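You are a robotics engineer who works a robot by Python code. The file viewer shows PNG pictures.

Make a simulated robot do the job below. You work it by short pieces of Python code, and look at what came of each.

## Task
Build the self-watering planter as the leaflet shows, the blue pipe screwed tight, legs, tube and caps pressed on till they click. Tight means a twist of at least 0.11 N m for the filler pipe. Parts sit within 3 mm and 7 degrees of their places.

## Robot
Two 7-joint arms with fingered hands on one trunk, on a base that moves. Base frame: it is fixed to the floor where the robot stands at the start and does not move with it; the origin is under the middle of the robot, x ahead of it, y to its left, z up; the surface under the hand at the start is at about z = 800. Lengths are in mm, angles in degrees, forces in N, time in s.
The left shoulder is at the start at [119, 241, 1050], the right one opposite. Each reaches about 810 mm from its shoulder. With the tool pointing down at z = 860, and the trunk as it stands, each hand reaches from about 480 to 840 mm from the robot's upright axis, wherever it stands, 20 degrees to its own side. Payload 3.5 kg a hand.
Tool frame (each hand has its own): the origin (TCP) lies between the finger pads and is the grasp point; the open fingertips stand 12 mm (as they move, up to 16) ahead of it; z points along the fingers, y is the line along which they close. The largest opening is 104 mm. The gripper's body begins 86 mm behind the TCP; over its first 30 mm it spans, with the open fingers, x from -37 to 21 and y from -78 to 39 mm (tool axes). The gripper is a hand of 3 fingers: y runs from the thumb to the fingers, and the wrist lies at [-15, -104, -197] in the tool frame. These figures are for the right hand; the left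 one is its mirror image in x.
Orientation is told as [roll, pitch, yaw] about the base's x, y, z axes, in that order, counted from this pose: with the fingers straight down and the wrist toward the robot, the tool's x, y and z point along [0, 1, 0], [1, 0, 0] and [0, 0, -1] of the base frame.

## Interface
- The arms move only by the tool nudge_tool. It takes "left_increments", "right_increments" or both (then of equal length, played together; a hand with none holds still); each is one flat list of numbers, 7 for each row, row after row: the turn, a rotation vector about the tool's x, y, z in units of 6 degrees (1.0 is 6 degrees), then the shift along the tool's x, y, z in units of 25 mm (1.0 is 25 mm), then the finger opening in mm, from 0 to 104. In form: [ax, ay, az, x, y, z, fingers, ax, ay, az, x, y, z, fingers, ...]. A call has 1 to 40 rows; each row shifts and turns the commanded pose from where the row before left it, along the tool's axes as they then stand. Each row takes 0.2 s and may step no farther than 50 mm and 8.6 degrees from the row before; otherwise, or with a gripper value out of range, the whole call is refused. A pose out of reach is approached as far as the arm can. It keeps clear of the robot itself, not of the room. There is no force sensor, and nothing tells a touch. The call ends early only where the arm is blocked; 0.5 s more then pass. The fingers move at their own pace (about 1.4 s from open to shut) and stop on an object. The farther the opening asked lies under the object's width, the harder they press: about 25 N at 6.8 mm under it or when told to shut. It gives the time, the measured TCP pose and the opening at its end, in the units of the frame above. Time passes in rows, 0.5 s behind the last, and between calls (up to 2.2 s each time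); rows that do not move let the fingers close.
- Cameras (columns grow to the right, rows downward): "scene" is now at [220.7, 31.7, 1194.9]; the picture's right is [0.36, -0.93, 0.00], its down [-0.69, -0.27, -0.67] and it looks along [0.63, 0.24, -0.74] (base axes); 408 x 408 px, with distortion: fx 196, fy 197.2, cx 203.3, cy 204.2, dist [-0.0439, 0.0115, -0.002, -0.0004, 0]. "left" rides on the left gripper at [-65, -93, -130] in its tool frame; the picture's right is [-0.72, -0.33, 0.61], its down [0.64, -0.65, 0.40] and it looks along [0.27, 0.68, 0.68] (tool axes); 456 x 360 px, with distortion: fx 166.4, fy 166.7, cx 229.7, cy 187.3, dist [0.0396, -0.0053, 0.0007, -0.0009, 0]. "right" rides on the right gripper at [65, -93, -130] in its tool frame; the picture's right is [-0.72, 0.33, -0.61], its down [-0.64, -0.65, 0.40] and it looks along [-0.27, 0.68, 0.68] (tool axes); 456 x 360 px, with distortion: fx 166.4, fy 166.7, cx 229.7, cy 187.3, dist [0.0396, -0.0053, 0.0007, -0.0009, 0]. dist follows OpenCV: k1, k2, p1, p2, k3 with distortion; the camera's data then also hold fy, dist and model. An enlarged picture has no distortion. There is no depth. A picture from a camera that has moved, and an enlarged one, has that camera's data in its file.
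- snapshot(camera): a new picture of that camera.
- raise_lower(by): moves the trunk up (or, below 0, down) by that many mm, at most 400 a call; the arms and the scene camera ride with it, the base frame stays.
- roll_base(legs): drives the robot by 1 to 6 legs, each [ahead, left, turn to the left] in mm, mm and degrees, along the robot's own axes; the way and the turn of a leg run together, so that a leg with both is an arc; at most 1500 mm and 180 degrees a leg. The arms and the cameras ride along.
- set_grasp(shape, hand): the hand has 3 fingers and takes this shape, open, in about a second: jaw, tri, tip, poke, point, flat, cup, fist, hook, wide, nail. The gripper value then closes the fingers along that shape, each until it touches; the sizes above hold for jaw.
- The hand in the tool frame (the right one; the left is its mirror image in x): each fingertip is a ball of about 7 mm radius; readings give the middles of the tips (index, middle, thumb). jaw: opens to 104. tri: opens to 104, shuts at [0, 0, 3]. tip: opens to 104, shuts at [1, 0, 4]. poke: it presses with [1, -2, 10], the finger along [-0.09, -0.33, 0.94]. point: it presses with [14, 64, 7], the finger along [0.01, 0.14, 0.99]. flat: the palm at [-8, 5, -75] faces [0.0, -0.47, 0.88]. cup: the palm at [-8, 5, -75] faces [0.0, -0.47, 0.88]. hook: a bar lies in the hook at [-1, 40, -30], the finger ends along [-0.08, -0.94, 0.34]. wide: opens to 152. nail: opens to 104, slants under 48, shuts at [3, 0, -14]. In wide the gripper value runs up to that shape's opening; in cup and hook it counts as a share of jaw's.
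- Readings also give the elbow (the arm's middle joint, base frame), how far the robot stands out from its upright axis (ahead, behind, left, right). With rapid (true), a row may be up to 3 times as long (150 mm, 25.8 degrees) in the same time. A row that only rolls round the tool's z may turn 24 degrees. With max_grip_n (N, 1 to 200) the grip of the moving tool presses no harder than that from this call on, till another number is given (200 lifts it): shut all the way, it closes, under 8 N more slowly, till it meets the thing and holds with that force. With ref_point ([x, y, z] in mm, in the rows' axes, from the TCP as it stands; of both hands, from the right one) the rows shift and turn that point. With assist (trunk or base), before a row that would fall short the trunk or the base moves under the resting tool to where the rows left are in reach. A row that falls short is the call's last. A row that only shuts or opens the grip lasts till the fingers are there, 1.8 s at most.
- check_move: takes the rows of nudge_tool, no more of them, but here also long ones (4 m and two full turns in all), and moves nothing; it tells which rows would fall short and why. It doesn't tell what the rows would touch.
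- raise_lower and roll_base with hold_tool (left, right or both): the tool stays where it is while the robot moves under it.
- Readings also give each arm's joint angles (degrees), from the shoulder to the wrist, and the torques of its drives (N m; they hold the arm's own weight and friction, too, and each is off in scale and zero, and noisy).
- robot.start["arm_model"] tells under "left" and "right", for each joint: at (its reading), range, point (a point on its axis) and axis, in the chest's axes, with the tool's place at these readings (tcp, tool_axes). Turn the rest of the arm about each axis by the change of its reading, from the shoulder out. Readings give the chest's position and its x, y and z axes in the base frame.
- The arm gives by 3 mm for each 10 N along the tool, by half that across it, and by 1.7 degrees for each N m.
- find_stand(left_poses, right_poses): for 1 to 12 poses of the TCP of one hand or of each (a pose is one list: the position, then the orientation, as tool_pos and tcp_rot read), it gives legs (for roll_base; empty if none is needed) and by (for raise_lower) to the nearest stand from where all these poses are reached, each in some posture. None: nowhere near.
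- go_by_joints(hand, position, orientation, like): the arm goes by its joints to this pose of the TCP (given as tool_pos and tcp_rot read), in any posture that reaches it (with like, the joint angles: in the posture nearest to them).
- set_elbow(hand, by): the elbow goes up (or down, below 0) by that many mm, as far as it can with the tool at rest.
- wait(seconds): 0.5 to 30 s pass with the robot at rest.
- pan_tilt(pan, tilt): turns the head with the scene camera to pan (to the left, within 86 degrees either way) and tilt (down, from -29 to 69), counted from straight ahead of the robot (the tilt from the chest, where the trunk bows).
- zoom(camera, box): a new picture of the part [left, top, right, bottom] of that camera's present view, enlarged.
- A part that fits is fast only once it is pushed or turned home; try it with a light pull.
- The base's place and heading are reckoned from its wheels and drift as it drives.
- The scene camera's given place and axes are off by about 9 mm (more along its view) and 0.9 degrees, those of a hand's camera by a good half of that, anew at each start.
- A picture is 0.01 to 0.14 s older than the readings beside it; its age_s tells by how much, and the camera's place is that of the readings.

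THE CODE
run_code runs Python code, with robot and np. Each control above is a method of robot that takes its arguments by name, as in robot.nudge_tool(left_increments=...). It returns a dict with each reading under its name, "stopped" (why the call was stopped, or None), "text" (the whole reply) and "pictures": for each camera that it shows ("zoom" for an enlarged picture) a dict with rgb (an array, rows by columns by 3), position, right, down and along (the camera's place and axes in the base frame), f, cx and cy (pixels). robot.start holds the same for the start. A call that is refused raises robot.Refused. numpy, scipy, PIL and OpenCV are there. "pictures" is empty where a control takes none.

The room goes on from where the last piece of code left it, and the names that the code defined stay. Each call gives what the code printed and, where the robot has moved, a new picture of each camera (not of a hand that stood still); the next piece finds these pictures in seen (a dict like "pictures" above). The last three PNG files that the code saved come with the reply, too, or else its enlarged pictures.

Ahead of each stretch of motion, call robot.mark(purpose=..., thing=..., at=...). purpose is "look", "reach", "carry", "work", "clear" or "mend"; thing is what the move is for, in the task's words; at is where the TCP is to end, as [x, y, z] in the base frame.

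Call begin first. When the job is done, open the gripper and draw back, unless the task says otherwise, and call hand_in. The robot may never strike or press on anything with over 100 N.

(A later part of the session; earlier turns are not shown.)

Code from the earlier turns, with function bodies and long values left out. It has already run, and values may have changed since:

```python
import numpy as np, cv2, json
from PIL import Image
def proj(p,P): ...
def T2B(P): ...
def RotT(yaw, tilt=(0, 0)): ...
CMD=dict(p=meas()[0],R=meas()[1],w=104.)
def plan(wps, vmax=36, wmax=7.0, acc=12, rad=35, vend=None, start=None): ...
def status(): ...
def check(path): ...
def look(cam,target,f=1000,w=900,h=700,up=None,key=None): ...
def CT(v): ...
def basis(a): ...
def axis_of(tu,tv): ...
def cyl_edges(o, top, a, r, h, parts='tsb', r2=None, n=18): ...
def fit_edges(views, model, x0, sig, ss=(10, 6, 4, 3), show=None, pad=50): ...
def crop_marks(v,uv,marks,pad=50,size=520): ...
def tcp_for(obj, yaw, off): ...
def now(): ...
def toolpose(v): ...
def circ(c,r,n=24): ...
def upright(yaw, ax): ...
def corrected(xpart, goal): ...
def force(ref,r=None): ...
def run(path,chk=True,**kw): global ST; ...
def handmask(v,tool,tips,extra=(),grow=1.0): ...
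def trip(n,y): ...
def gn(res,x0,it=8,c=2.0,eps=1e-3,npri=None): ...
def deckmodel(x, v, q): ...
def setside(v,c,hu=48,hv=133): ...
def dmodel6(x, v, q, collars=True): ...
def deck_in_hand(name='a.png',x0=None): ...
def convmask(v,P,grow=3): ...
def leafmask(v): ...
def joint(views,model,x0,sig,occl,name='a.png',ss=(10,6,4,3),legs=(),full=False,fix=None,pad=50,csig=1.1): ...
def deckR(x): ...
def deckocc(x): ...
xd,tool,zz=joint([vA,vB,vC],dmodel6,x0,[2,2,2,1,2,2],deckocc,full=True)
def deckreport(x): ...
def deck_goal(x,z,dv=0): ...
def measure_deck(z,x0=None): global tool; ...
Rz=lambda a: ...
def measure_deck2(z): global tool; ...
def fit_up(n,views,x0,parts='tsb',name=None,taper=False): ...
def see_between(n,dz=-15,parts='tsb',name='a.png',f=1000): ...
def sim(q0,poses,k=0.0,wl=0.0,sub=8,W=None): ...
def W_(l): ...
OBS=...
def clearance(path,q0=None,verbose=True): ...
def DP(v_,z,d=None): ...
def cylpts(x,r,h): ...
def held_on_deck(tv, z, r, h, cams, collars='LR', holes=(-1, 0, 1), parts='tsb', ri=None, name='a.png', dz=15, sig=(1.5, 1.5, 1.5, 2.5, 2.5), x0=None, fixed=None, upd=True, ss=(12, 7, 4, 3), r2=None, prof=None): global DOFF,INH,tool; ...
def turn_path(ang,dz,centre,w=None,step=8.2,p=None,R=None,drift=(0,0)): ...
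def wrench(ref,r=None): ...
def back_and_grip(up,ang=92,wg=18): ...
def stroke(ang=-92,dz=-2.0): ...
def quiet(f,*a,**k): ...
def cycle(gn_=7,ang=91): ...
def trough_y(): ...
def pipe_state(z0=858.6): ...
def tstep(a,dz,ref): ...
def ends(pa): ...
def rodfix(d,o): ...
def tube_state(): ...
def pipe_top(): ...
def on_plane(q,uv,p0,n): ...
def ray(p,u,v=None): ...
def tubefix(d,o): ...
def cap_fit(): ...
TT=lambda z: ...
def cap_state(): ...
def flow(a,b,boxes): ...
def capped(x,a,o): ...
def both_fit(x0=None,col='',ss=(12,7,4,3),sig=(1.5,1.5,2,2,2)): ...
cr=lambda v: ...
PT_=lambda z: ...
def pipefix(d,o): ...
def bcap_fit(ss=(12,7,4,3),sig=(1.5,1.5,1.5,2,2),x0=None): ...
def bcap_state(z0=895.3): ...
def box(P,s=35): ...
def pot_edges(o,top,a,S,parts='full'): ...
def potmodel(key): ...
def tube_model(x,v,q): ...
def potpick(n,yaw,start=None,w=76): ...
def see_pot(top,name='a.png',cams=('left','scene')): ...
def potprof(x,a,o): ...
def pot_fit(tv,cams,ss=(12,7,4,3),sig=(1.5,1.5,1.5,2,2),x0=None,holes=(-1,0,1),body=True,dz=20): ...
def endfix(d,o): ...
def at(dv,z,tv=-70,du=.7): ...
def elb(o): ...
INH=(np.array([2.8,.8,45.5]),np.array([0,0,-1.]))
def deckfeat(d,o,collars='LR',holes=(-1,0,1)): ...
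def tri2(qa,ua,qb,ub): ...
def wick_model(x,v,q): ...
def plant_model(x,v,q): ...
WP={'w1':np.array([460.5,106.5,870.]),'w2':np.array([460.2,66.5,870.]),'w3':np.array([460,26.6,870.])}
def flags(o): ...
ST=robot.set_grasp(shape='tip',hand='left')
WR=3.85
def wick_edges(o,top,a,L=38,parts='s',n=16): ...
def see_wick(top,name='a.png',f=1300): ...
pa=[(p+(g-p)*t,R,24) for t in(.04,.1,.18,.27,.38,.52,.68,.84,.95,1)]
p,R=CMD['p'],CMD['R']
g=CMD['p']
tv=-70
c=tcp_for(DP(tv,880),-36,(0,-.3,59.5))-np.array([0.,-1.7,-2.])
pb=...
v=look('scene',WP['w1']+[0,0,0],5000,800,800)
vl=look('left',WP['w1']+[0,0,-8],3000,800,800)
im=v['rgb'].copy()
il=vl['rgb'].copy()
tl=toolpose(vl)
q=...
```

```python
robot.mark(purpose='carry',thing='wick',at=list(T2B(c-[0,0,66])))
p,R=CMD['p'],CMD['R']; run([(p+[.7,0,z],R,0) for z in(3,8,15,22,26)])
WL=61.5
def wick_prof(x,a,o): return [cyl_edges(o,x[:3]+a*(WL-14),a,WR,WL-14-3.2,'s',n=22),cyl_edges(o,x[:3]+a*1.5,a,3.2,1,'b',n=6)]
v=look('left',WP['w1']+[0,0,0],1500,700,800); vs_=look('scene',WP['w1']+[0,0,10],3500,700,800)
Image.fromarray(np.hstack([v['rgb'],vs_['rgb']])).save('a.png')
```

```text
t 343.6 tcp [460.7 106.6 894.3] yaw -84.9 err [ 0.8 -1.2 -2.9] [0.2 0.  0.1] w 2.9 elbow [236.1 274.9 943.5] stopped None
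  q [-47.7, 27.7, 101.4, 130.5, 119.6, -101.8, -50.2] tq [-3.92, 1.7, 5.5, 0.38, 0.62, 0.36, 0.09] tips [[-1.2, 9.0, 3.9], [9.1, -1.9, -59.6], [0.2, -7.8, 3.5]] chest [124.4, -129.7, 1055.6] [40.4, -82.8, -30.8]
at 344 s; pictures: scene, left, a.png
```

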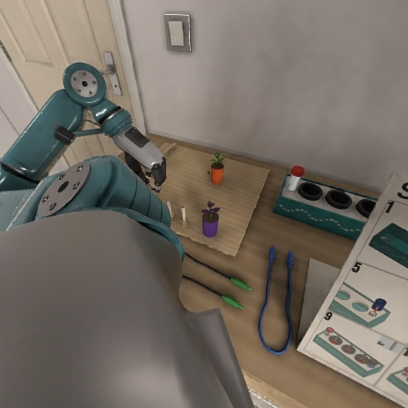

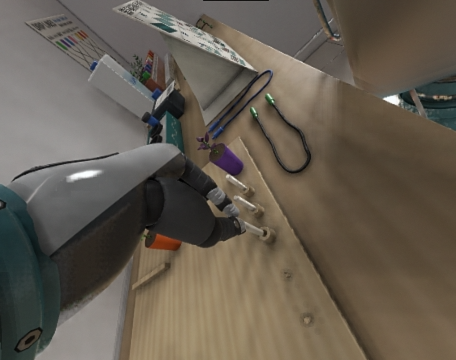

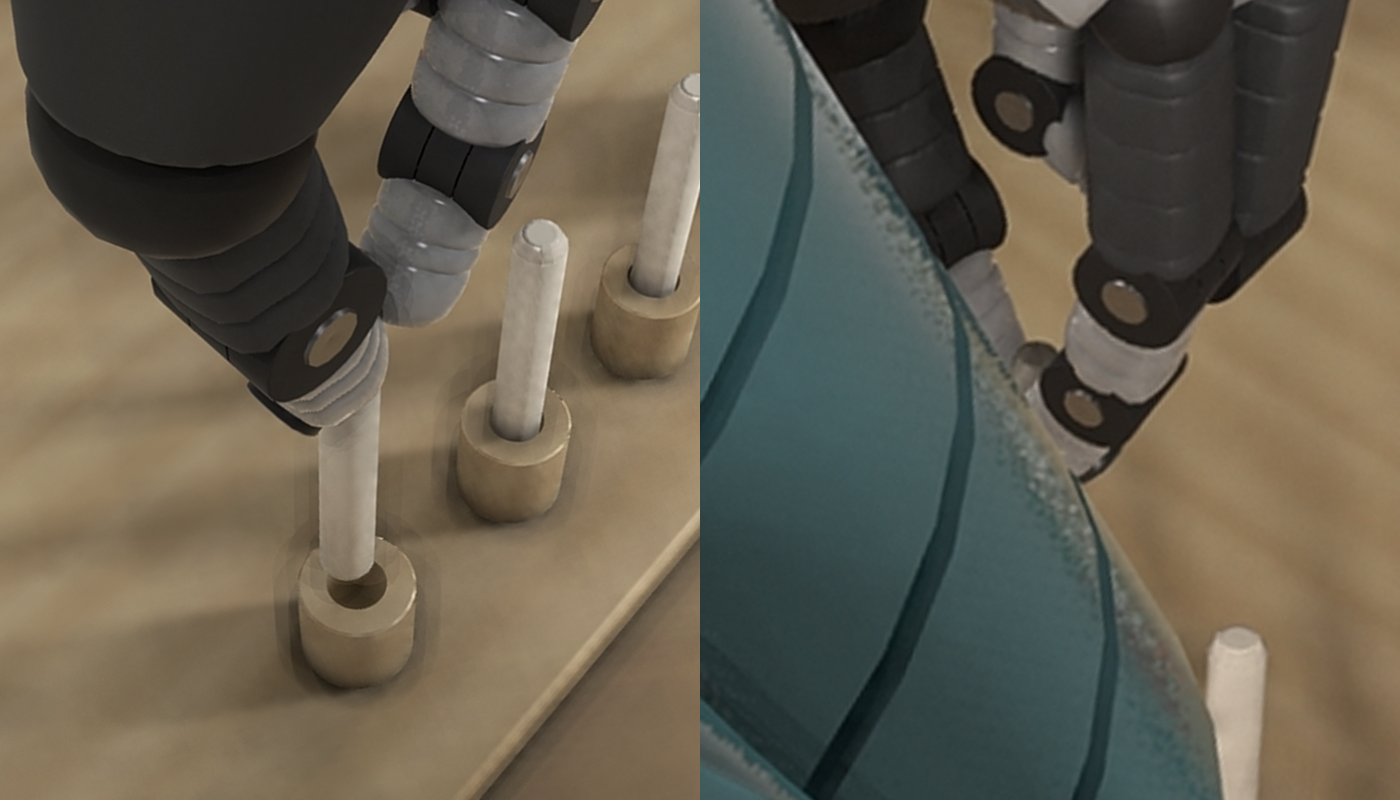

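```python
g=CMD['p']; del OBS['w1']
PC={-70:np.array([-1.3,.2]),0:np.array([.4,1.2]),70:np.array([0,-.9])}
c=tcp_for(DP(0,878)+np.r_[PC[0],0],-85,(0,0,59.5))-np.array([0.,-1.7,-2.])
pb=plan([((535,55,936),None,None),((612,-185,948),None,None),(c+[-8,22,6],None,None),(c,None,None)],rad=[50,60,20],acc=9,vend=7)
robot.mark(purpose='carry',thing='wick',at=list(T2B(c-[0,0,63])))
clearance(pb); run(pb)
def wick_fit(tv,cams,x0=None,L=None,ss=(14,8,4,3),sig=(2,2,2,3,3),name='a.png'):
    # the wick in the hand against the rim of its pot
    global tool,INH
    tgt=DP(tv,870.3)+np.r_[PC[tv],0]; z=np.array([0,0,1.])
    V_=[look(c,tgt+[0,0,15],{'left':800,'right':2000,'scene':1900}[c],1000 if c=='left' else 900,900) for c in cams]
    tl=toolpose(V_[0]); a=tl[1]@INH[1]; x0=np.r_[tl[0]+tl[1]@INH[0]-[.6,0,0],np.degrees(a[:2]/a[2])] if x0 is None else x0
    def m(x,v,q):
        o=q['position']; a=axis_of(x[3],x[4]); top=np.r_[x[5:7],870.3]
        E=[cyl_edges(o,x[:3]+a*(WL-13),a,WR,WL-13-3.2,'s',n=26),cyl_edges(o,x[:3]+a*.01,a,2.7,.01,'b',n=6)]
        P,Tn=np.vstack([e[0] for e in E]),np.vstack([e[1] for e in E])
        if 'wv' not in v:
            s=(870.3-P[:,2])/(o[2]-P[:,2]); X=P+(o-P)*s[:,None]; v['wv']=(P[:,2]>871)|(np.linalg.norm(X[:,:2]-top[:2],axis=1)<20)
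        Pp,Tp=[np.vstack(k) for k in zip(cyl_edges(o,top,z,29,12,'tsb',n=16),circ(top,22.1,36))]
        if 'hid' not in v:
            mk=convmask(v,cylpts(x,WR+1,WL),8)|handmask(v,tl,ST['left_fingertips'],grow=1.25); uv=proj(q,Pp).astype(int); H,W=mk.shape; v['hid']=mk[np.clip(uv[:,1],0,H-1),np.clip(uv[:,0],0,W-1)]
        return np.vstack([P[v['wv']],Pp[~v['hid']]]),np.vstack([Tn[v['wv']],Tp[~v['hid']]])
    x,tool,zz=joint(V_,m,np.r_[x0,tgt[:2]],list(sig)+[.7,.7],lambda x:[cylpts(x,WR,WL),cylpts(np.r_[x[5:7],858,0,0],29,12.3)],name=None,ss=ss)
    ims=[]
    for k,v in enumerate(V_):
        q=CT(v); off=zz[1+3*k:4+3*k]; uv=proj(q,m(x,v,q)[0]+off); ims.append(crop_marks(v,proj(q,np.vstack([cylpts(x,WR,WL),cylpts(np.r_[x[5:7],858,0,0],29,12.3)])+off),[(uv,(255,255,0))],40,700 if len(V_)<3 else 560))
    Image.fromarray(np.hstack(ims)).save(name)
    INH=(tool[1].T@(x[:3]-tool[0]),tool[1].T@axis_of(*x[3:5])); a=axis_of(*x[3:5]); PC[tv]=x[5:7]-DP(tv,0)[:2]
    print('in hand',INH[0],INH[1][:2]*57.3,'at pinch',(INH[0]+INH[1]*(INH[0][2]-4))[:2],'foot-pot',x[:2]-x[5:7],'z %.1f'%x[2],'tilt',x[3:5],'pot',PC[tv],'tool-cmd',tool[0]-CMD['p']); return x,V_
INH=(np.array([0,0,59.5]),np.array([0,0,-1.]))
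x,V_=wick_fit(0,('left','scene'),ss=(22,12,7,4,3))
```

```text
clear [(('cam', 'leaf'), 102), (('elbow', 'green'), 112), (('upper', 'green'), 119)] min elbow z 946 max joint step 7 end q [-40. 117.  61.  94. 113. -55. -13.]
t 347.4 tcp [ 654.4 -307.2  937.4] yaw -85.0 err [ 0.5 -2.1 -2.1] [ 0.  -0.1  0. ] w 2.9 elbow [ 562.4   58.8 1112.1] stopped None
  q [-48.3, 116.6, 70.9, 93.0, 108.4, -57.0, -11.9] tq [7.92, 1.47, 8.49, -0.82, 0.13, 0.8, 0.13] tips [[-1.2, 9.0, 3.9], [9.1, -1.9, -59.6], [0.2, -7.8, 3.5]] chest [124.5, -128.6, 1057.5] [40.4, -82.8, -30.8]
joint [ 654.23 -305.33  879.02    1.73   -3.22  653.39 -306.76] sd [0.21 0.15 0.27 0.51 0.32 0.06 0.08] 
  troughyaw 0.15 cams [ 2.17 -1.47 -0.03  0.5  -0.05  0.08] med 0.35 [(137, 97, 0), (150, 102, 17)]
in hand [ 1.7 -1.2 59.3] [1.4 3.6] at pinch [3.1 2.3] foot-pot [0.8 1.4] z 879.0 tilt [ 1.7 -3.2] pot [-0.   1.3] tool-cmd [-1.2 -1.3 -1.1]
at 347 s; pictures: scene, left, a.png
```

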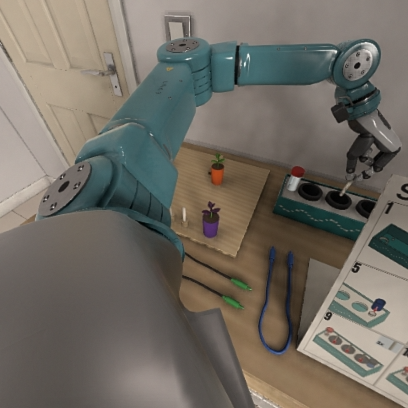

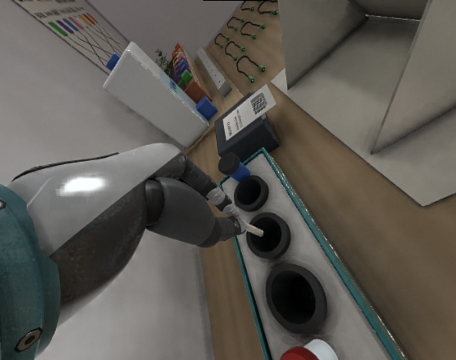

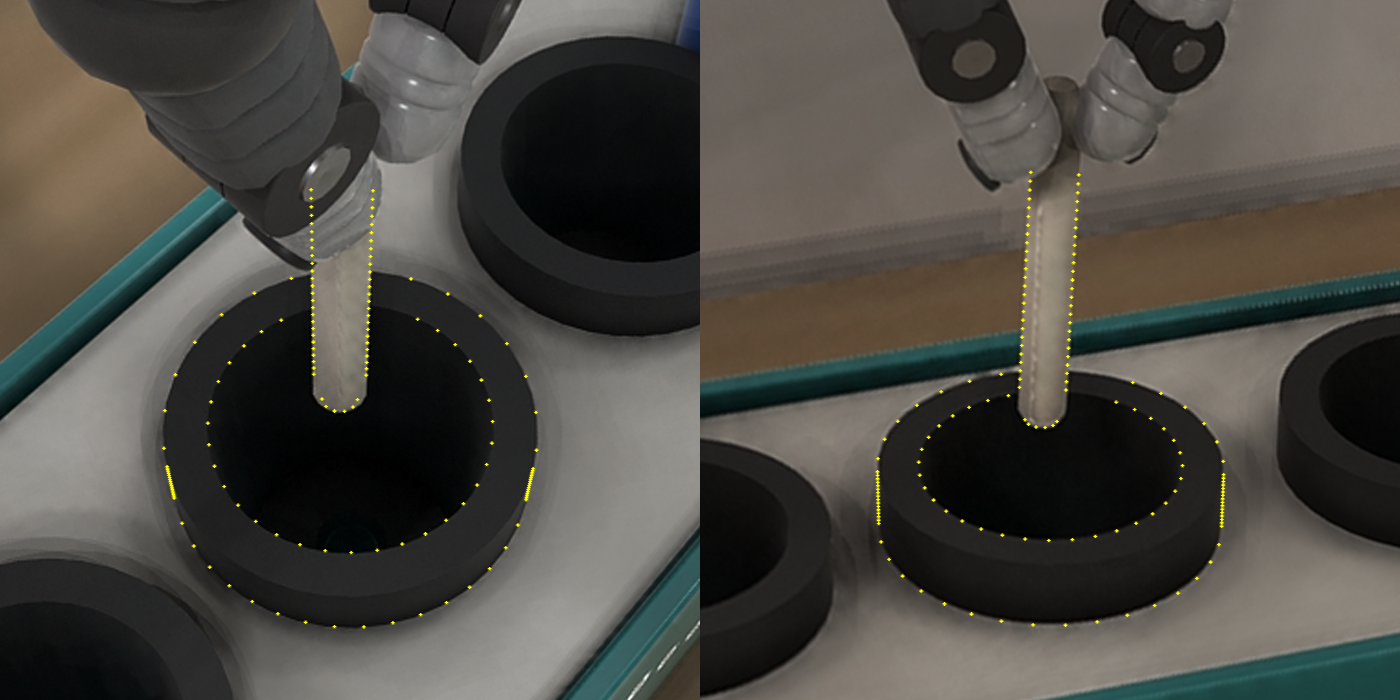

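```python
def PCt(tv,z): return DP(tv,z)+np.r_[PC[tv],0]
q,R=corrected(x,PCt(0,834.5))
run(plan([(q+[0,0,26],R,None),(q,R,None)],vmax=14,acc=6,rad=8,vend=4))
x,V_=wick_fit(0,('left','scene'),sig=(1.5,1.5,.6,1.5,1.5))
```

```text
t 348.8 tcp [ 652.  -304.2  892.3] yaw -85.1 err [ 0.9 -1.  -2.5] [-0.3  0.1 -0. ] w 2.9 elbow [ 558.3   76.  1098.3] stopped None
  q [-49.3, 112.7, 64.7, 99.0, 105.1, -46.0, -11.9] tq [7.46, 1.52, 8.44, -0.73, 0.22, 0.77, 0.05] tips [[-1.2, 9.0, 3.9], [9.1, -1.9, -59.6], [0.2, -7.8, 3.5]] chest [125.1, -129.9, 1057.1] [40.4, -82.8, -30.8]
joint [ 654.3  -304.66  832.55   -0.35   -0.17  653.57 -306.74] sd [0.38 0.41 0.6  0.67 0.66 0.06 0.08] 
  troughyaw 0.07 cams [ 1.22 -1.21 -0.3   0.52 -0.13  0.08] med 0.30 [(107, 85, 0), (106, 89, 17)]
in hand [ 1.7 -1.6 59.6] [1.  3.6] at pinch [2.8 2. ] foot-pot [0.7 2.1] z 832.5 tilt [-0.4 -0.2] pot [0.2 1.3] tool-cmd [-0.2  0.3 -2.7]
at 349 s; pictures: scene, left, a.png
```

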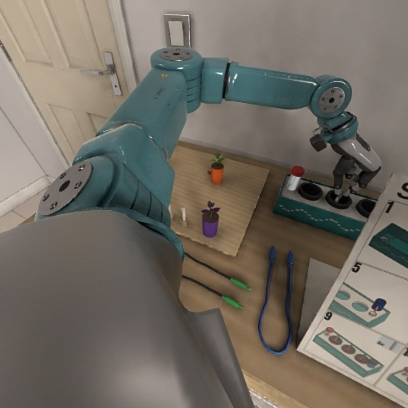

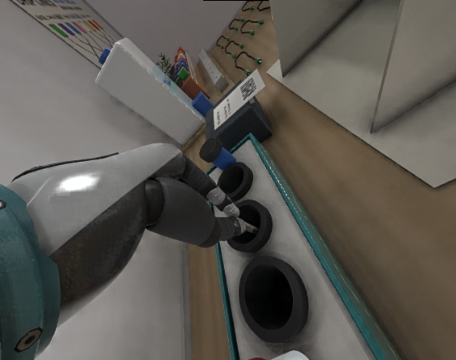

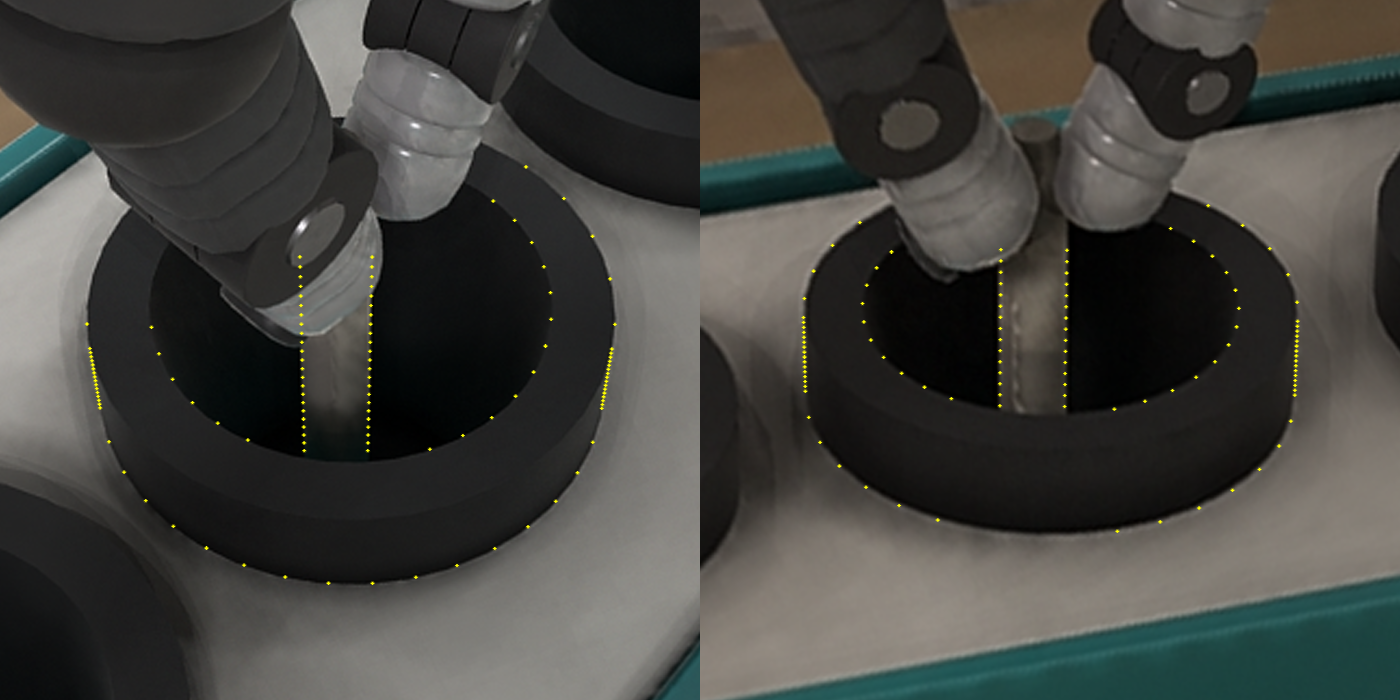

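```python
p,R=CMD['p'],CMD['R']; d=np.r_[-.5,-1.8,0]; REF=ST
run([(p+d+[0,0,-z],R,0) for z in(.8,3.5,6.5,10,14,17,18.3)]); print(force(REF))
x,V_=wick_fit(0,('left','scene'),sig=(1.5,1.5,.6,1.5,1.5))
```

```text
t 350.6 tcp [ 651.8 -306.7  875.8] yaw -85.1 err [ 1.2 -1.7 -0.7] [-0.  0. -0.] w 2.9 elbow [ 562.    73.6 1099.9] stopped None
  q [-50.9, 113.6, 62.2, 98.9, 104.5, -42.3, -11.9] tq [8.05, 1.39, 8.49, -0.71, 0.18, 0.72, 0.09] tips [[-1.2, 9.0, 3.9], [9.1, -1.9, -59.6], [0.2, -7.8, 3.5]] chest [122.0, -129.3, 1059.7] [40.4, -82.8, -30.8]
[ 0.1 -0.8 -1. ]
joint [ 652.99 -307.07  815.32   -0.91   -0.14  653.64 -306.74] sd [0.68 0.85 0.6  1.09 1.05 0.06 0.08] 
  troughyaw 0.06 cams [ 1.4  -1.19 -0.66  0.49 -0.04  0.04] med 0.28 [(69, 77, 0), (73, 88, 17)]
in hand [ 2.3 -1.4 60.3] [0.4 3.4] at pinch [2.7 1.9] foot-pot [-0.6 -0.3] z 815.3 tilt [-0.9 -0.1] pot [0.2 1.3] tool-cmd [-1.5 -0.3 -1. ]
at 351 s; pictures: scene, left, a.png
```

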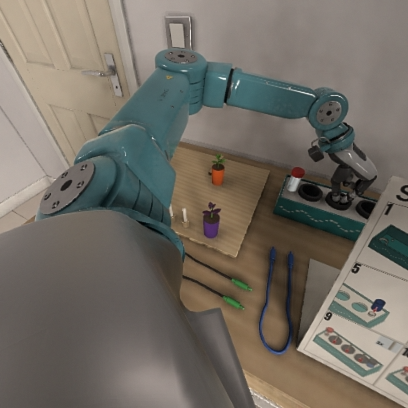

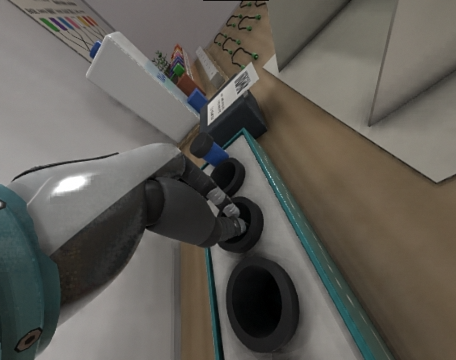

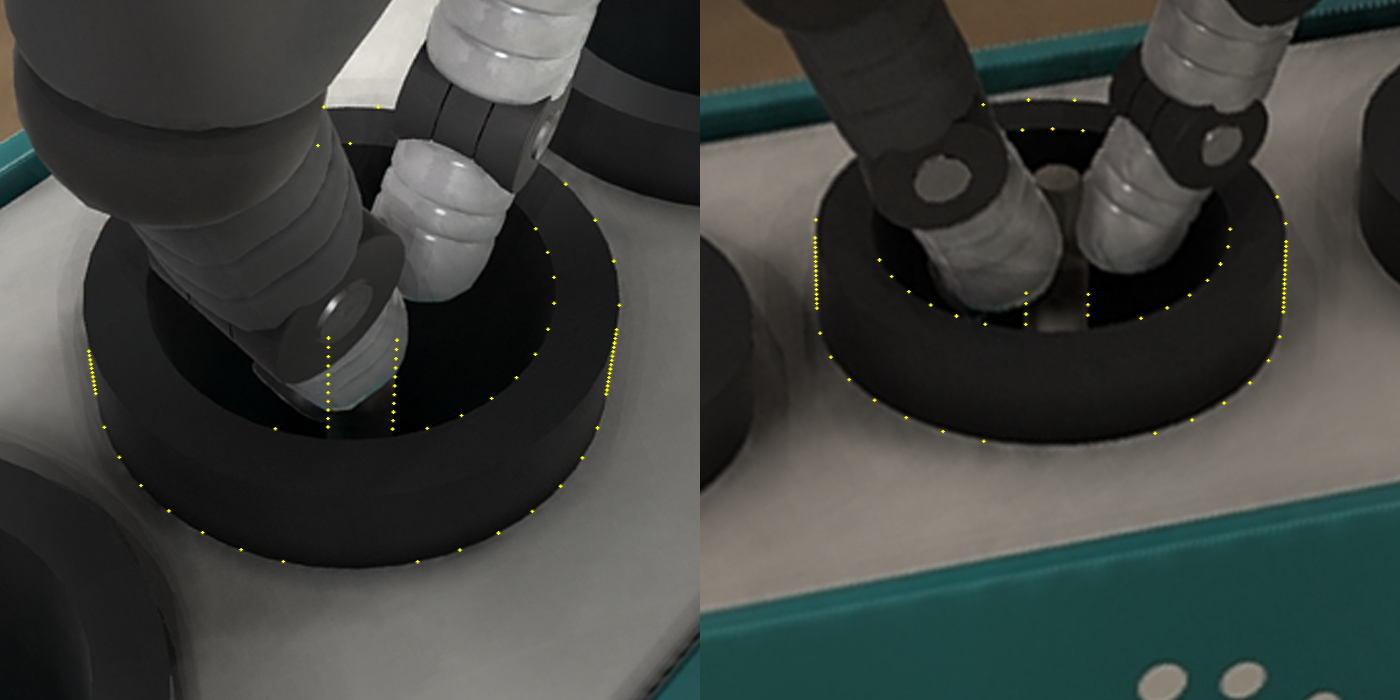

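```python
p,R=CMD['p']+[.6,0,-3.5],CMD['R']
quiet(run,[(p,R,0),(p,R,12)]); status()
robot.mark(purpose='clear',thing='wick',at=list(T2B(p+[0,0,22])))
run([(p+[0,0,3],R,12),(p+[0,0,10],R,16),(p+[0,0,18],R,24),(p+[0,0,22],R,24)])
def stand_fit(tv,cams,name='a.png',x0=None):
    # the standing wick against the rim of its pot
    tgt=PCt(tv,870.3); z=np.array([0,0,1.])
    V_=[look(c,tgt,{'left':1000,'right':2600,'scene':2400}[c],900,800) for c in cams]; tl=now() if cams[0]!='left' else toolpose(V_[0])
    def m(x,v,q):
        o=q['position']; top=np.r_[x[3:5],870.3]; a=x[:3]-np.r_[x[3:5],826]; a/=np.linalg.norm(a)
        P,Tn=[np.vstack(k) for k in zip(cyl_edges(o,x[:3]-a*3.2,a,WR,30,'s',n=20),cyl_edges(o,x[:3],a,2.7,1,'t',n=10))]
        if 'wv' not in v:
            s=(870.3-P[:,2])/(o[2]-P[:,2]); X=P+(o-P)*s[:,None]; v['wv']=(P[:,2]>871)|(np.linalg.norm(X[:,:2]-top[:2],axis=1)<20)
        Pp,Tp=[np.vstack(k) for k in zip(cyl_edges(o,top,z,29,12,'tsb',n=16),circ(top,22.1,36))]
        if 'hid' not in v:
            mk=handmask(v,tl,ST['left_fingertips'],grow=1.25); uv=proj(q,Pp).astype(int); H,W=mk.shape; v['hid']=mk[np.clip(uv[:,1],0,H-1),np.clip(uv[:,0],0,W-1)]
        return np.vstack([P[v['wv']],Pp[~v['hid']]]),np.vstack([Tn[v['wv']],Tp[~v['hid']]])
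    x,tool,zz=joint(V_,m,np.r_[tgt[:2],868.5,tgt[:2]] if x0 is None else x0,[3,3,2,.7,.7],lambda x:[cylpts(np.r_[x[3:5],858,0,0],29,12.3)],name=None,ss=(22,12,6,4,3))
    ims=[]
    for k,v in enumerate(V_):
        q=CT(v); off=zz[1+3*k:4+3*k]; uv=proj(q,m(x,v,q)[0]+off); ims.append(crop_marks(v,proj(q,cylpts(np.r_[x[3:5],858,0,0],29,12.3)+off),[(uv,(255,255,0))],40,700))
    Image.fromarray(np.hstack(ims)).save(name); PC[tv]=x[3:5]-DP(tv,0)[:2]; WT_[tv]=x[:3]-np.r_[x[3:5],0]
    print('wick top - pot',WT_[tv],'pot',PC[tv]); return x
WT_={}
xs=stand_fit(0,('left','scene'))
```

```text
t 352.0 tcp [ 651.4 -306.6  872.1] yaw -85.1 err [ 0.2 -1.6 -0.9] [-0.2  0.1 -0. ] w 12.3 elbow [ 562.8   72.4 1098.3] stopped None
  q [-51.2, 113.7, 61.9, 98.9, 104.3, -41.7, -11.9] tq [7.67, 1.9, 8.07, -0.91, 0.19, 0.45, 0.09] tips [[-1.0, 12.8, 4.0], [9.2, -1.8, -55.8], [-0.3, -12.5, 3.4]] chest [122.3, -129.5, 1059.7] [40.4, -82.8, -30.8]
t 353.2 tcp [ 652.7 -307.4  894.3] yaw -85.1 err [ 1.5 -2.4 -0.7] [ 0.1  0.1 -0. ] w 24.2 elbow [ 557.9   72.4 1106.3] stopped None
  q [-48.8, 113.9, 62.8, 98.1, 106.0, -44.9, -12.4] tq [8.03, 1.64, 8.62, -1.15, 0.31, 0.67, 0.04] tips [[0.4, 19.1, 3.8], [9.0, -3.7, -47.9], [-0.1, -20.2, 3.0]] chest [122.2, -129.4, 1059.7] [40.4, -82.8, -30.8]
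joint [ 652.17 -307.04  868.74  652.22 -306.54] sd [0.15 0.14 0.18 0.05 0.08] 
  troughyaw 0.13 cams [ 1.86 -1.38 -0.39  0.4  -0.13  0.02] med 0.33 [(117, 56, 0), (113, 66, 11)]
wick top - pot [ -0.   -0.5 868.7] pot [-1.2  1.5]
at 354 s; pictures: scene, left, a.png
```

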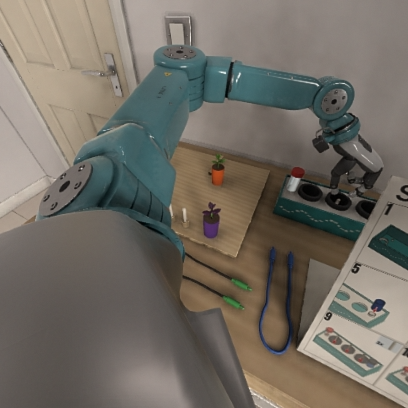

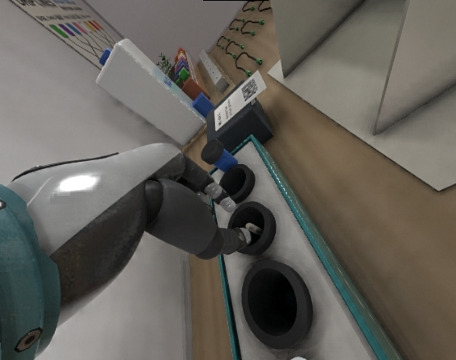

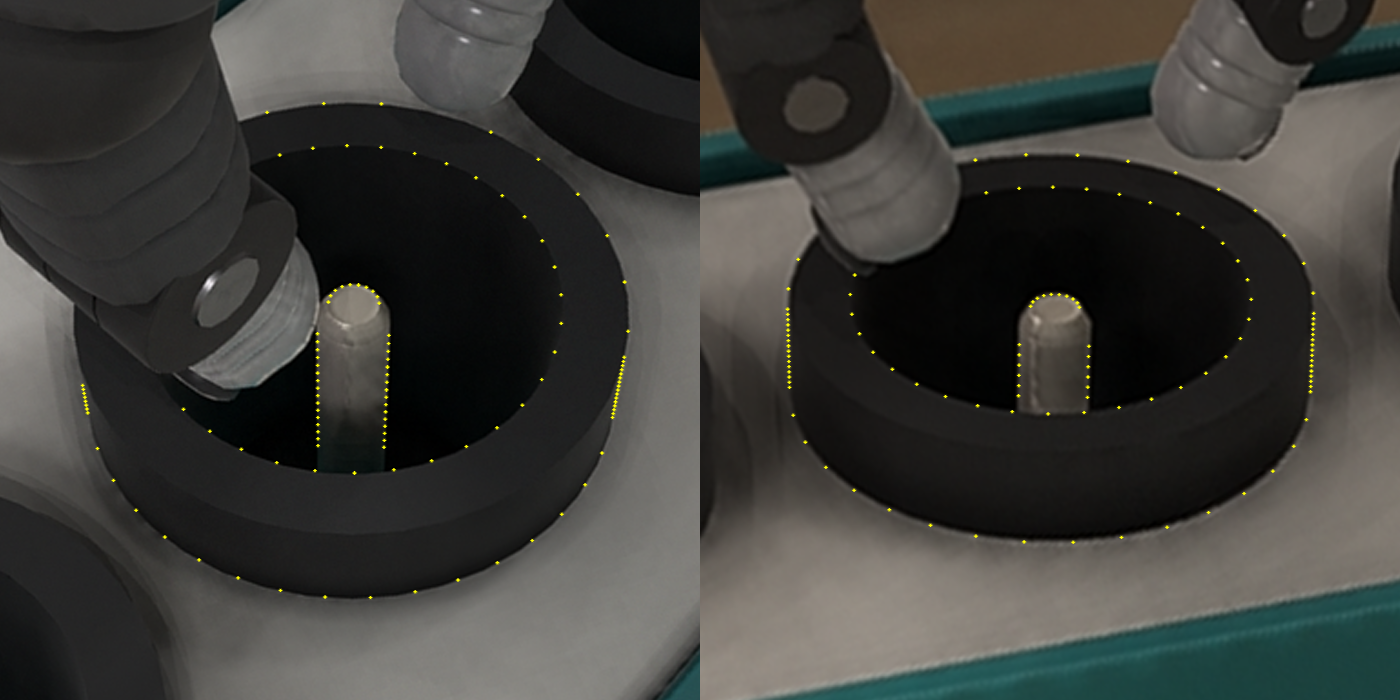

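```python
WL=62.4
yaw=-90; g=tcp_for(WP['w2'],yaw,(-1.0,-.3,-2.3))+[-1.0,1.8,1.5]; p=CMD['p']
pa=plan([(p+[-10,20,42],None,None),((610,-180,948),RotT(-88),None),((525,10,940),yaw,None),(g+[0,0,42],None,None),(g,None,None)],rad=[25,70,50,22],vend=6)
robot.mark(purpose='reach',thing='wick',at=list(T2B(g)))
cl,o=clearance(pa); print(np.array([a[0] for a in pa]).round()); run(pa); v,x=see_wick(WP['w2'])
```

```text
clear [(('cam', 'tube'), 95), (('upper', 'w2'), 98), (('cam', 'leaf'), 100)] min elbow z 908 max joint step 7 end q [ -41.   30.   94.  136.  116. -102.  -48.]
[[ 650. -302.  902.]
 [ 646. -294.  919.]
 [ 638. -275.  936.]
 [ 629. -244.  941.]
 [ 619. -212.  944.]
 [ 608. -180.  946.]
 [ 596. -149.  946.]
 [ 582. -118.  945.]
 [ 569.  -87.  944.]
 [ 555.  -57.  943.]
 [ 541.  -26.  941.]
 [ 525.    2.  938.]
 [ 505.   27.  931.]
 [ 482.   49.  921.]
 [ 463.   66.  905.]
 [ 460.   68.  885.]
 [ 460.   68.  873.]
 [ 460.   68.  869.]]
t 357.6 tcp [461.9  67.2 865.9] yaw -89.9 err [ 1.7 -0.8 -3.3] [-0.1 -0.3  0.1] w 24.1 elbow [246.  263.1 927.8] stopped None
  q [-44.1, 28.9, 91.9, 135.9, 114.7, -98.0, -49.8] tq [-2.73, 2.02, 5.28, 0.2, 0.59, 0.31, 0.05] tips [[0.4, 19.1, 3.8], [8.5, -2.9, -47.0], [-0.1, -20.2, 3.0]] chest [124.3, -128.9, 1056.0] [40.4, -82.8, -30.8]
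fit [460.59  66.32 871.02   0.46  -0.5 ] sd [0.23 0.32 0.4  0.18 0.23] n 63 med 0.69
in tool [ 0.1  1.7 -5.2]
at 358 s; pictures: scene, left, a.png
```

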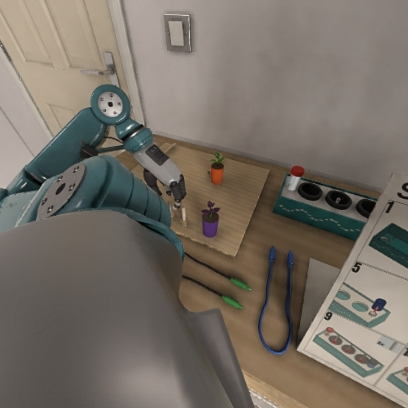

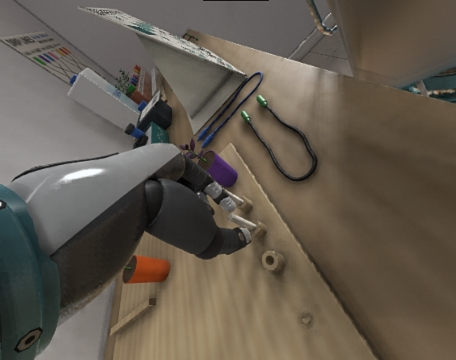

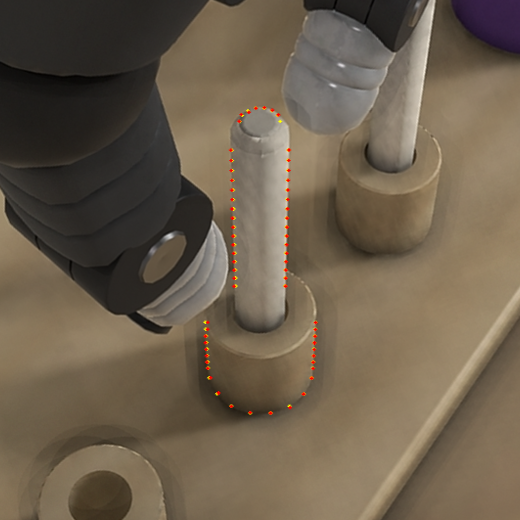

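```python
vs_=look('scene',x[:3]+[0,0,-5],5000,800,700); vl=look('left',x[:3]+[0,0,-5],2200,800,700); tl=toolpose(v); ims=[]
for vv in(vs_,vl):
    q=CT(vv); i_=vv['rgb'].copy()
    for P,r,col in [(x[:3]-[0,0,3.2],WR,(255,0,0))]+[(tl[0]+tl[1]@np.array(ST['left_fingertips'][k]),7,(255,255,0)) for k in(0,2)]:
        cv2.circle(i_,tuple(int(a) for a in proj(q,P)),int(r*vv['f']/((P-q['position'])@q['along'])),col,1)
    ims.append(i_)
Image.fromarray(np.hstack(ims)).save('a.png')
```

```text
at 358 s; pictures: a.png
```

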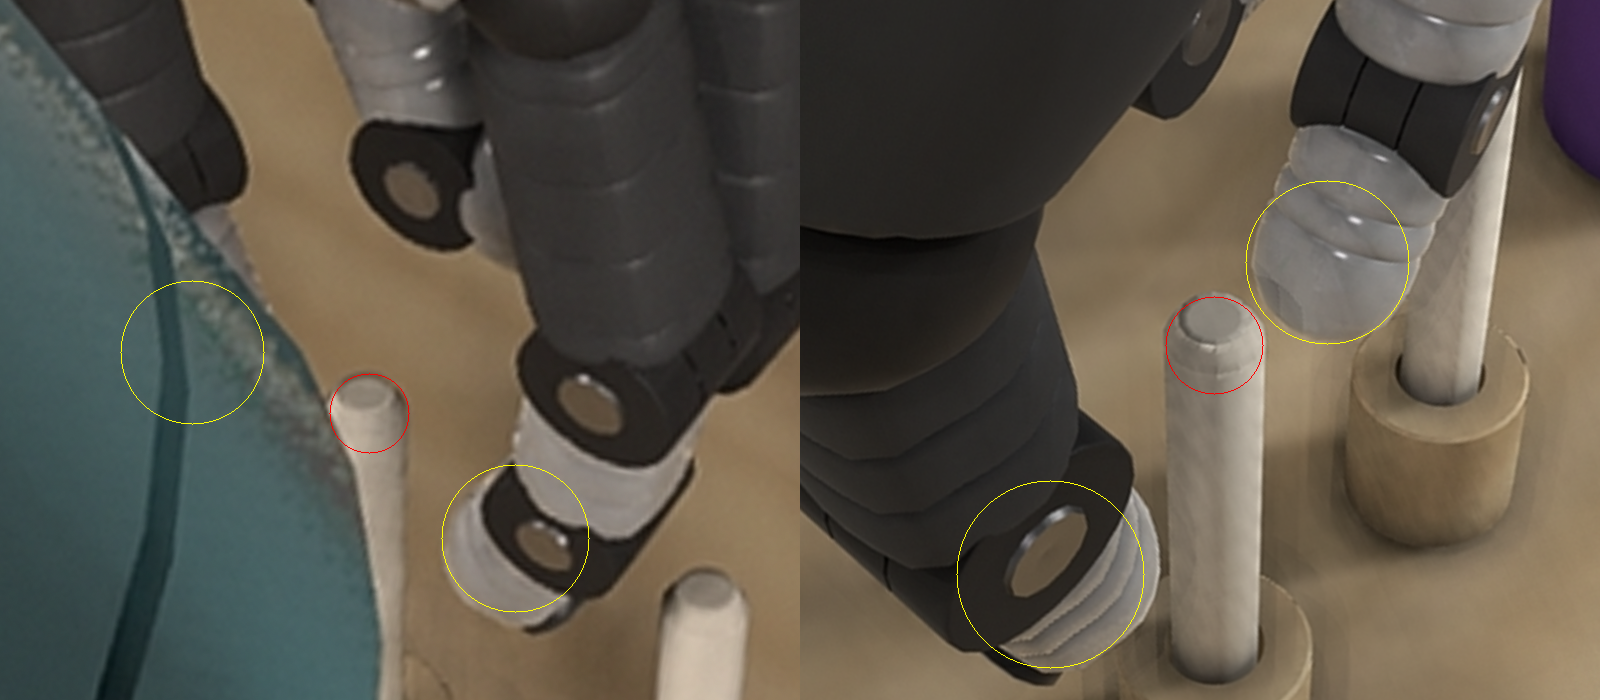

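```python
p,R=CMD['p'],CMD['R']; tl=toolpose(v); d=tl[1]@(tl[1].T@(x[:3]-tl[0])-np.array([-.7,-.2,-2.8])); 
quiet(run,[(p+d,R,20)]); v,x=see_wick(WP['w2']); tl=toolpose(v); e=tl[1].T@(x[:3]-tl[0])
if abs(e[0]+.7)<1.1 and abs(e[1])<1.6:
    quiet(run,[(CMD['p'],R,0)],max_grip_n=7); status()
```

```text
fit [460.56  66.05 870.67   0.32  -0.47] sd [0.21 0.31 0.4  0.16 0.21] n 56 med 0.32
in tool [-1.3 -0.8 -3.5]
t 359.9 tcp [461.7  64.5 868.1] yaw -89.8 err [ 0.7 -1.6 -3.5] [-0.1 -0.3  0.2] w 0.0 elbow [251.  265.  928.2] stopped None
  q [-44.2, 29.5, 92.2, 136.0, 115.0, -97.8, -49.0] tq [-3.08, 2.32, 5.32, 0.41, 0.61, 0.36, 0.11] tips [[-1.0, 9.3, 5.1], [8.6, -2.7, -51.7], [0.0, -9.4, 2.6]] chest [124.3, -128.9, 1056.0] [40.4, -82.8, -30.8]
at 360 s; pictures: scene, left, a.png
```

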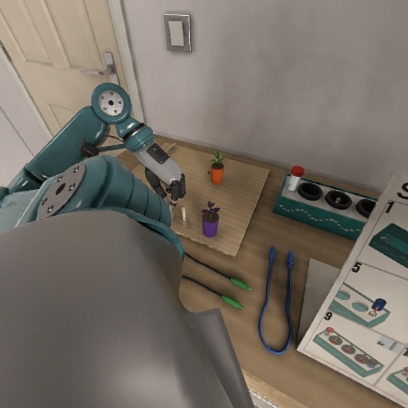

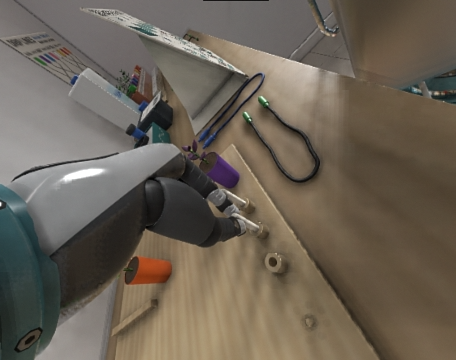

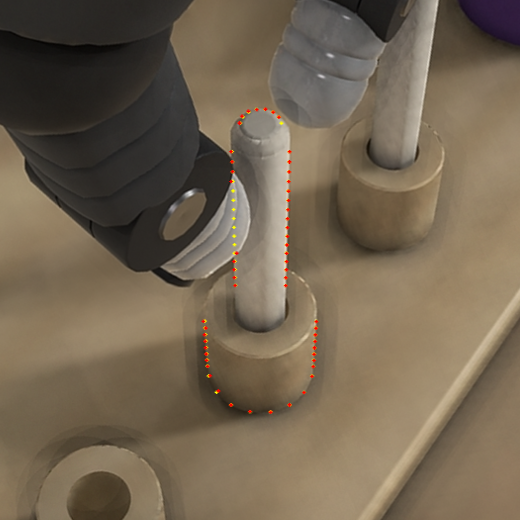

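```python
g=CMD['p']; R=CMD['R']; del OBS['w2']; INH=(np.array([-.7,0,59.]),np.array([0,0,-1.]))
c=tcp_for(PCt(-70,880),-58,INH[0])-np.array([0.,-1.5,-1.5])
pa=[(g+[0,0,z],R,0) for z in(3,8,15,23)]
pb=plan([(g+[6,-2,44],None,None),((540,30,938),-88,None),((614,-185,948),-80,None),(c+[-8,55,6],-62,None),(c,-58,None)],start=ends(pa),rad=[12,50,60,35],acc=13,vend=7)
robot.mark(purpose='carry',thing='wick',at=list(T2B(c-[0,0,67])))
clearance(pa+pb); run(pa+pb)
x,V_=wick_fit(-70,('left','right'),ss=(22,12,7,4,3))
```

```text
clear [(('cam', 'leaf'), 57), (('elbow', 'green'), 113), (('wrist', 'leaf'), 113)] min elbow z 930 max joint step 8 end q [-40. 131.  59.  94.  91. -53.  35.]
t 364.9 tcp [ 652.9 -378.7  939.4] yaw -58.1 err [ 2.  -2.8 -1.1] [-0.1  0.2 -0.1] w 1.9 elbow [ 564.5   -6.4 1133.3] stopped None
  q [-48.9, 129.6, 70.2, 92.4, 86.0, -57.2, 34.1] tq [9.04, 1.34, 8.52, -1.57, -0.13, 0.55, 0.06] tips [[-0.4, 8.2, 3.9], [7.5, -2.4, -58.7], [-0.3, -7.9, 2.8]] chest [124.2, -128.8, 1056.4] [40.4, -82.8, -30.8]
joint [ 648.67 -377.68  880.69    0.45   -3.43  650.12 -377.39] sd [0.26 0.09 0.41 0.5  0.17 0.06 0.06] 
  troughyaw -0.03 cams [ 0.86 -0.78 -0.29  0.68  0.92 -0.09] med 0.42 [(142, 79, 17), (144, 67, 12)]
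in hand [-1.9 -2.8 57.9] [-1.6  3.2] at pinch [-3.4  0.2] foot-pot [-1.4 -0.3] z 880.7 tilt [ 0.5 -3.4] pot [-1.5  0.6] tool-cmd [ 0.9 -3.  -1.9]
at 365 s; pictures: scene, left, a.png
```

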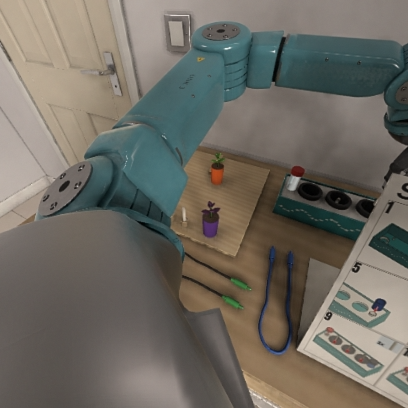

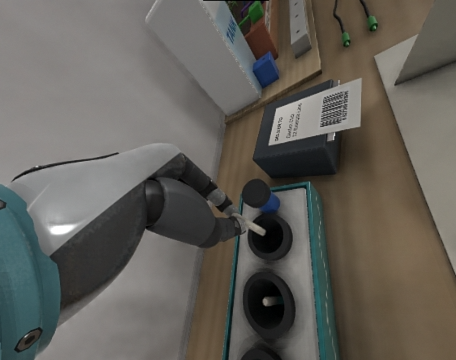

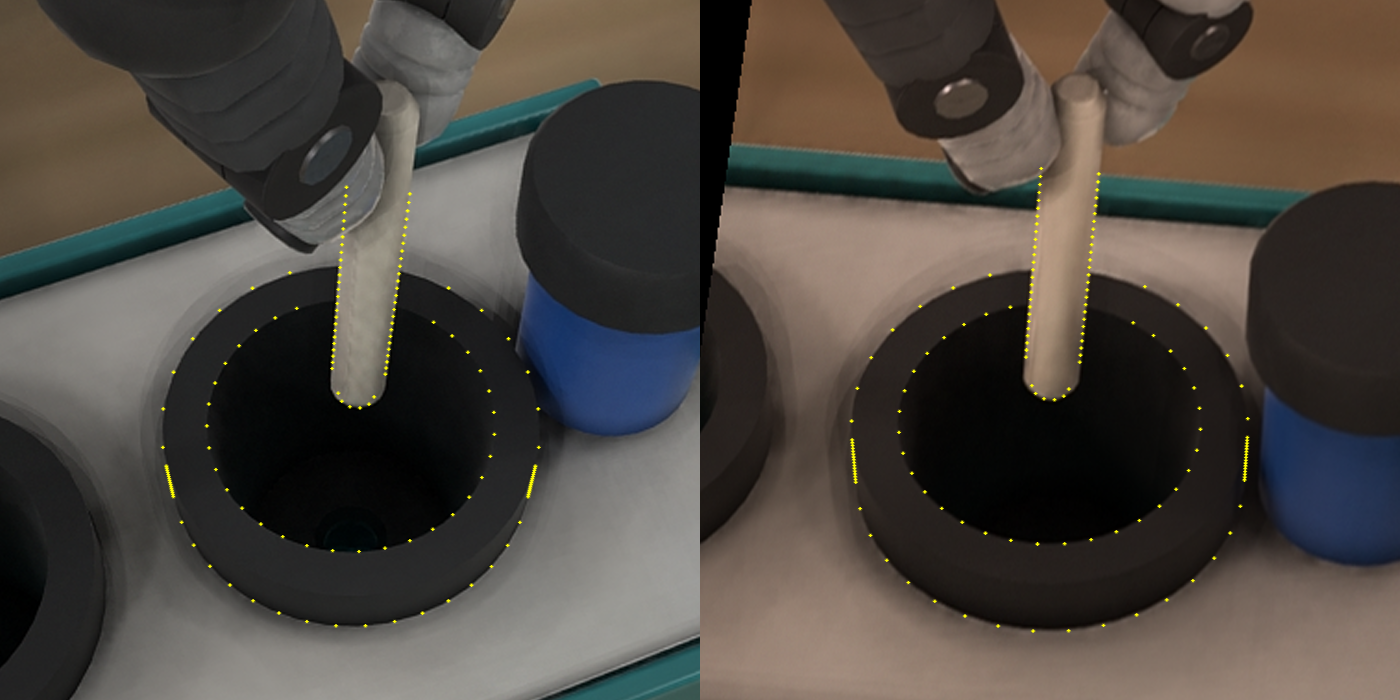

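```python
R=upright(-33,INH[1]); INH1=INH; q=tcp_for(PCt(-70,834.5),R,INH[0])-np.array([.3,-1.8,-2.])
pa=plan([(q+[0,0,28],R,None),(q,R,None)],vmax=26,wmax=6.5,acc=9,rad=6,vend=5); print(len(pa),np.array([a[0] for a in pa]).round())
run(pa)
x,V_=wick_fit(-70,('left','scene','right'),sig=(1.5,1.5,.6,1.,1.))
f=tool[0]+tool[1]@INH1[0]; print('by hand pose',f[:2]-x[5:7],f[2])
```

```text
8 [[ 651. -376.  939.]
 [ 651. -375.  937.]
 [ 651. -374.  932.]
 [ 651. -373.  928.]
 [ 651. -373.  923.]
 [ 651. -372.  908.]
 [ 651. -372.  898.]
 [ 651. -372.  894.]]
t 366.9 tcp [ 653.8 -374.6  893.4] yaw -33.0 err [ 2.4 -2.2 -1. ] [ 0.1 -0.2  0. ] w 2.2 elbow [ 568.2  -16.3 1128.9] stopped None
  q [-50.7, 131.5, 64.8, 101.6, 64.5, -63.5, 75.7] tq [8.94, 0.89, 7.86, -1.07, -0.69, 0.32, 0.13] tips [[-0.4, 8.2, 3.9], [7.5, -2.4, -58.7], [0.3, -9.3, 3.2]] chest [124.2, -128.8, 1056.4] [40.4, -82.8, -30.8]
joint [ 650.66 -377.85  834.21    0.04    0.7   650.36 -377.4 ] sd [0.56 0.08 0.6  0.85 0.15 0.06 0.05] 
  troughyaw 0.13 cams [ 1.66 -0.01 -1.03 -0.14 -0.21  0.39  0.02  1.16  0.64] med 0.35 [(119, 72, 16), (33, 63, 12), (111, 57, 12)]
in hand [-2.4 -2.7 58.9] [-1.1  3. ] at pinch [-3.4  0.1] foot-pot [ 0.3 -0.5] z 834.2 tilt [0.  0.7] pot [-1.3  0.6] tool-cmd [ 1.  -1.7 -1.3]
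by hand pose [0.5 0. ] 835.2374832624363
at 367 s; pictures: scene, left, a.png
```

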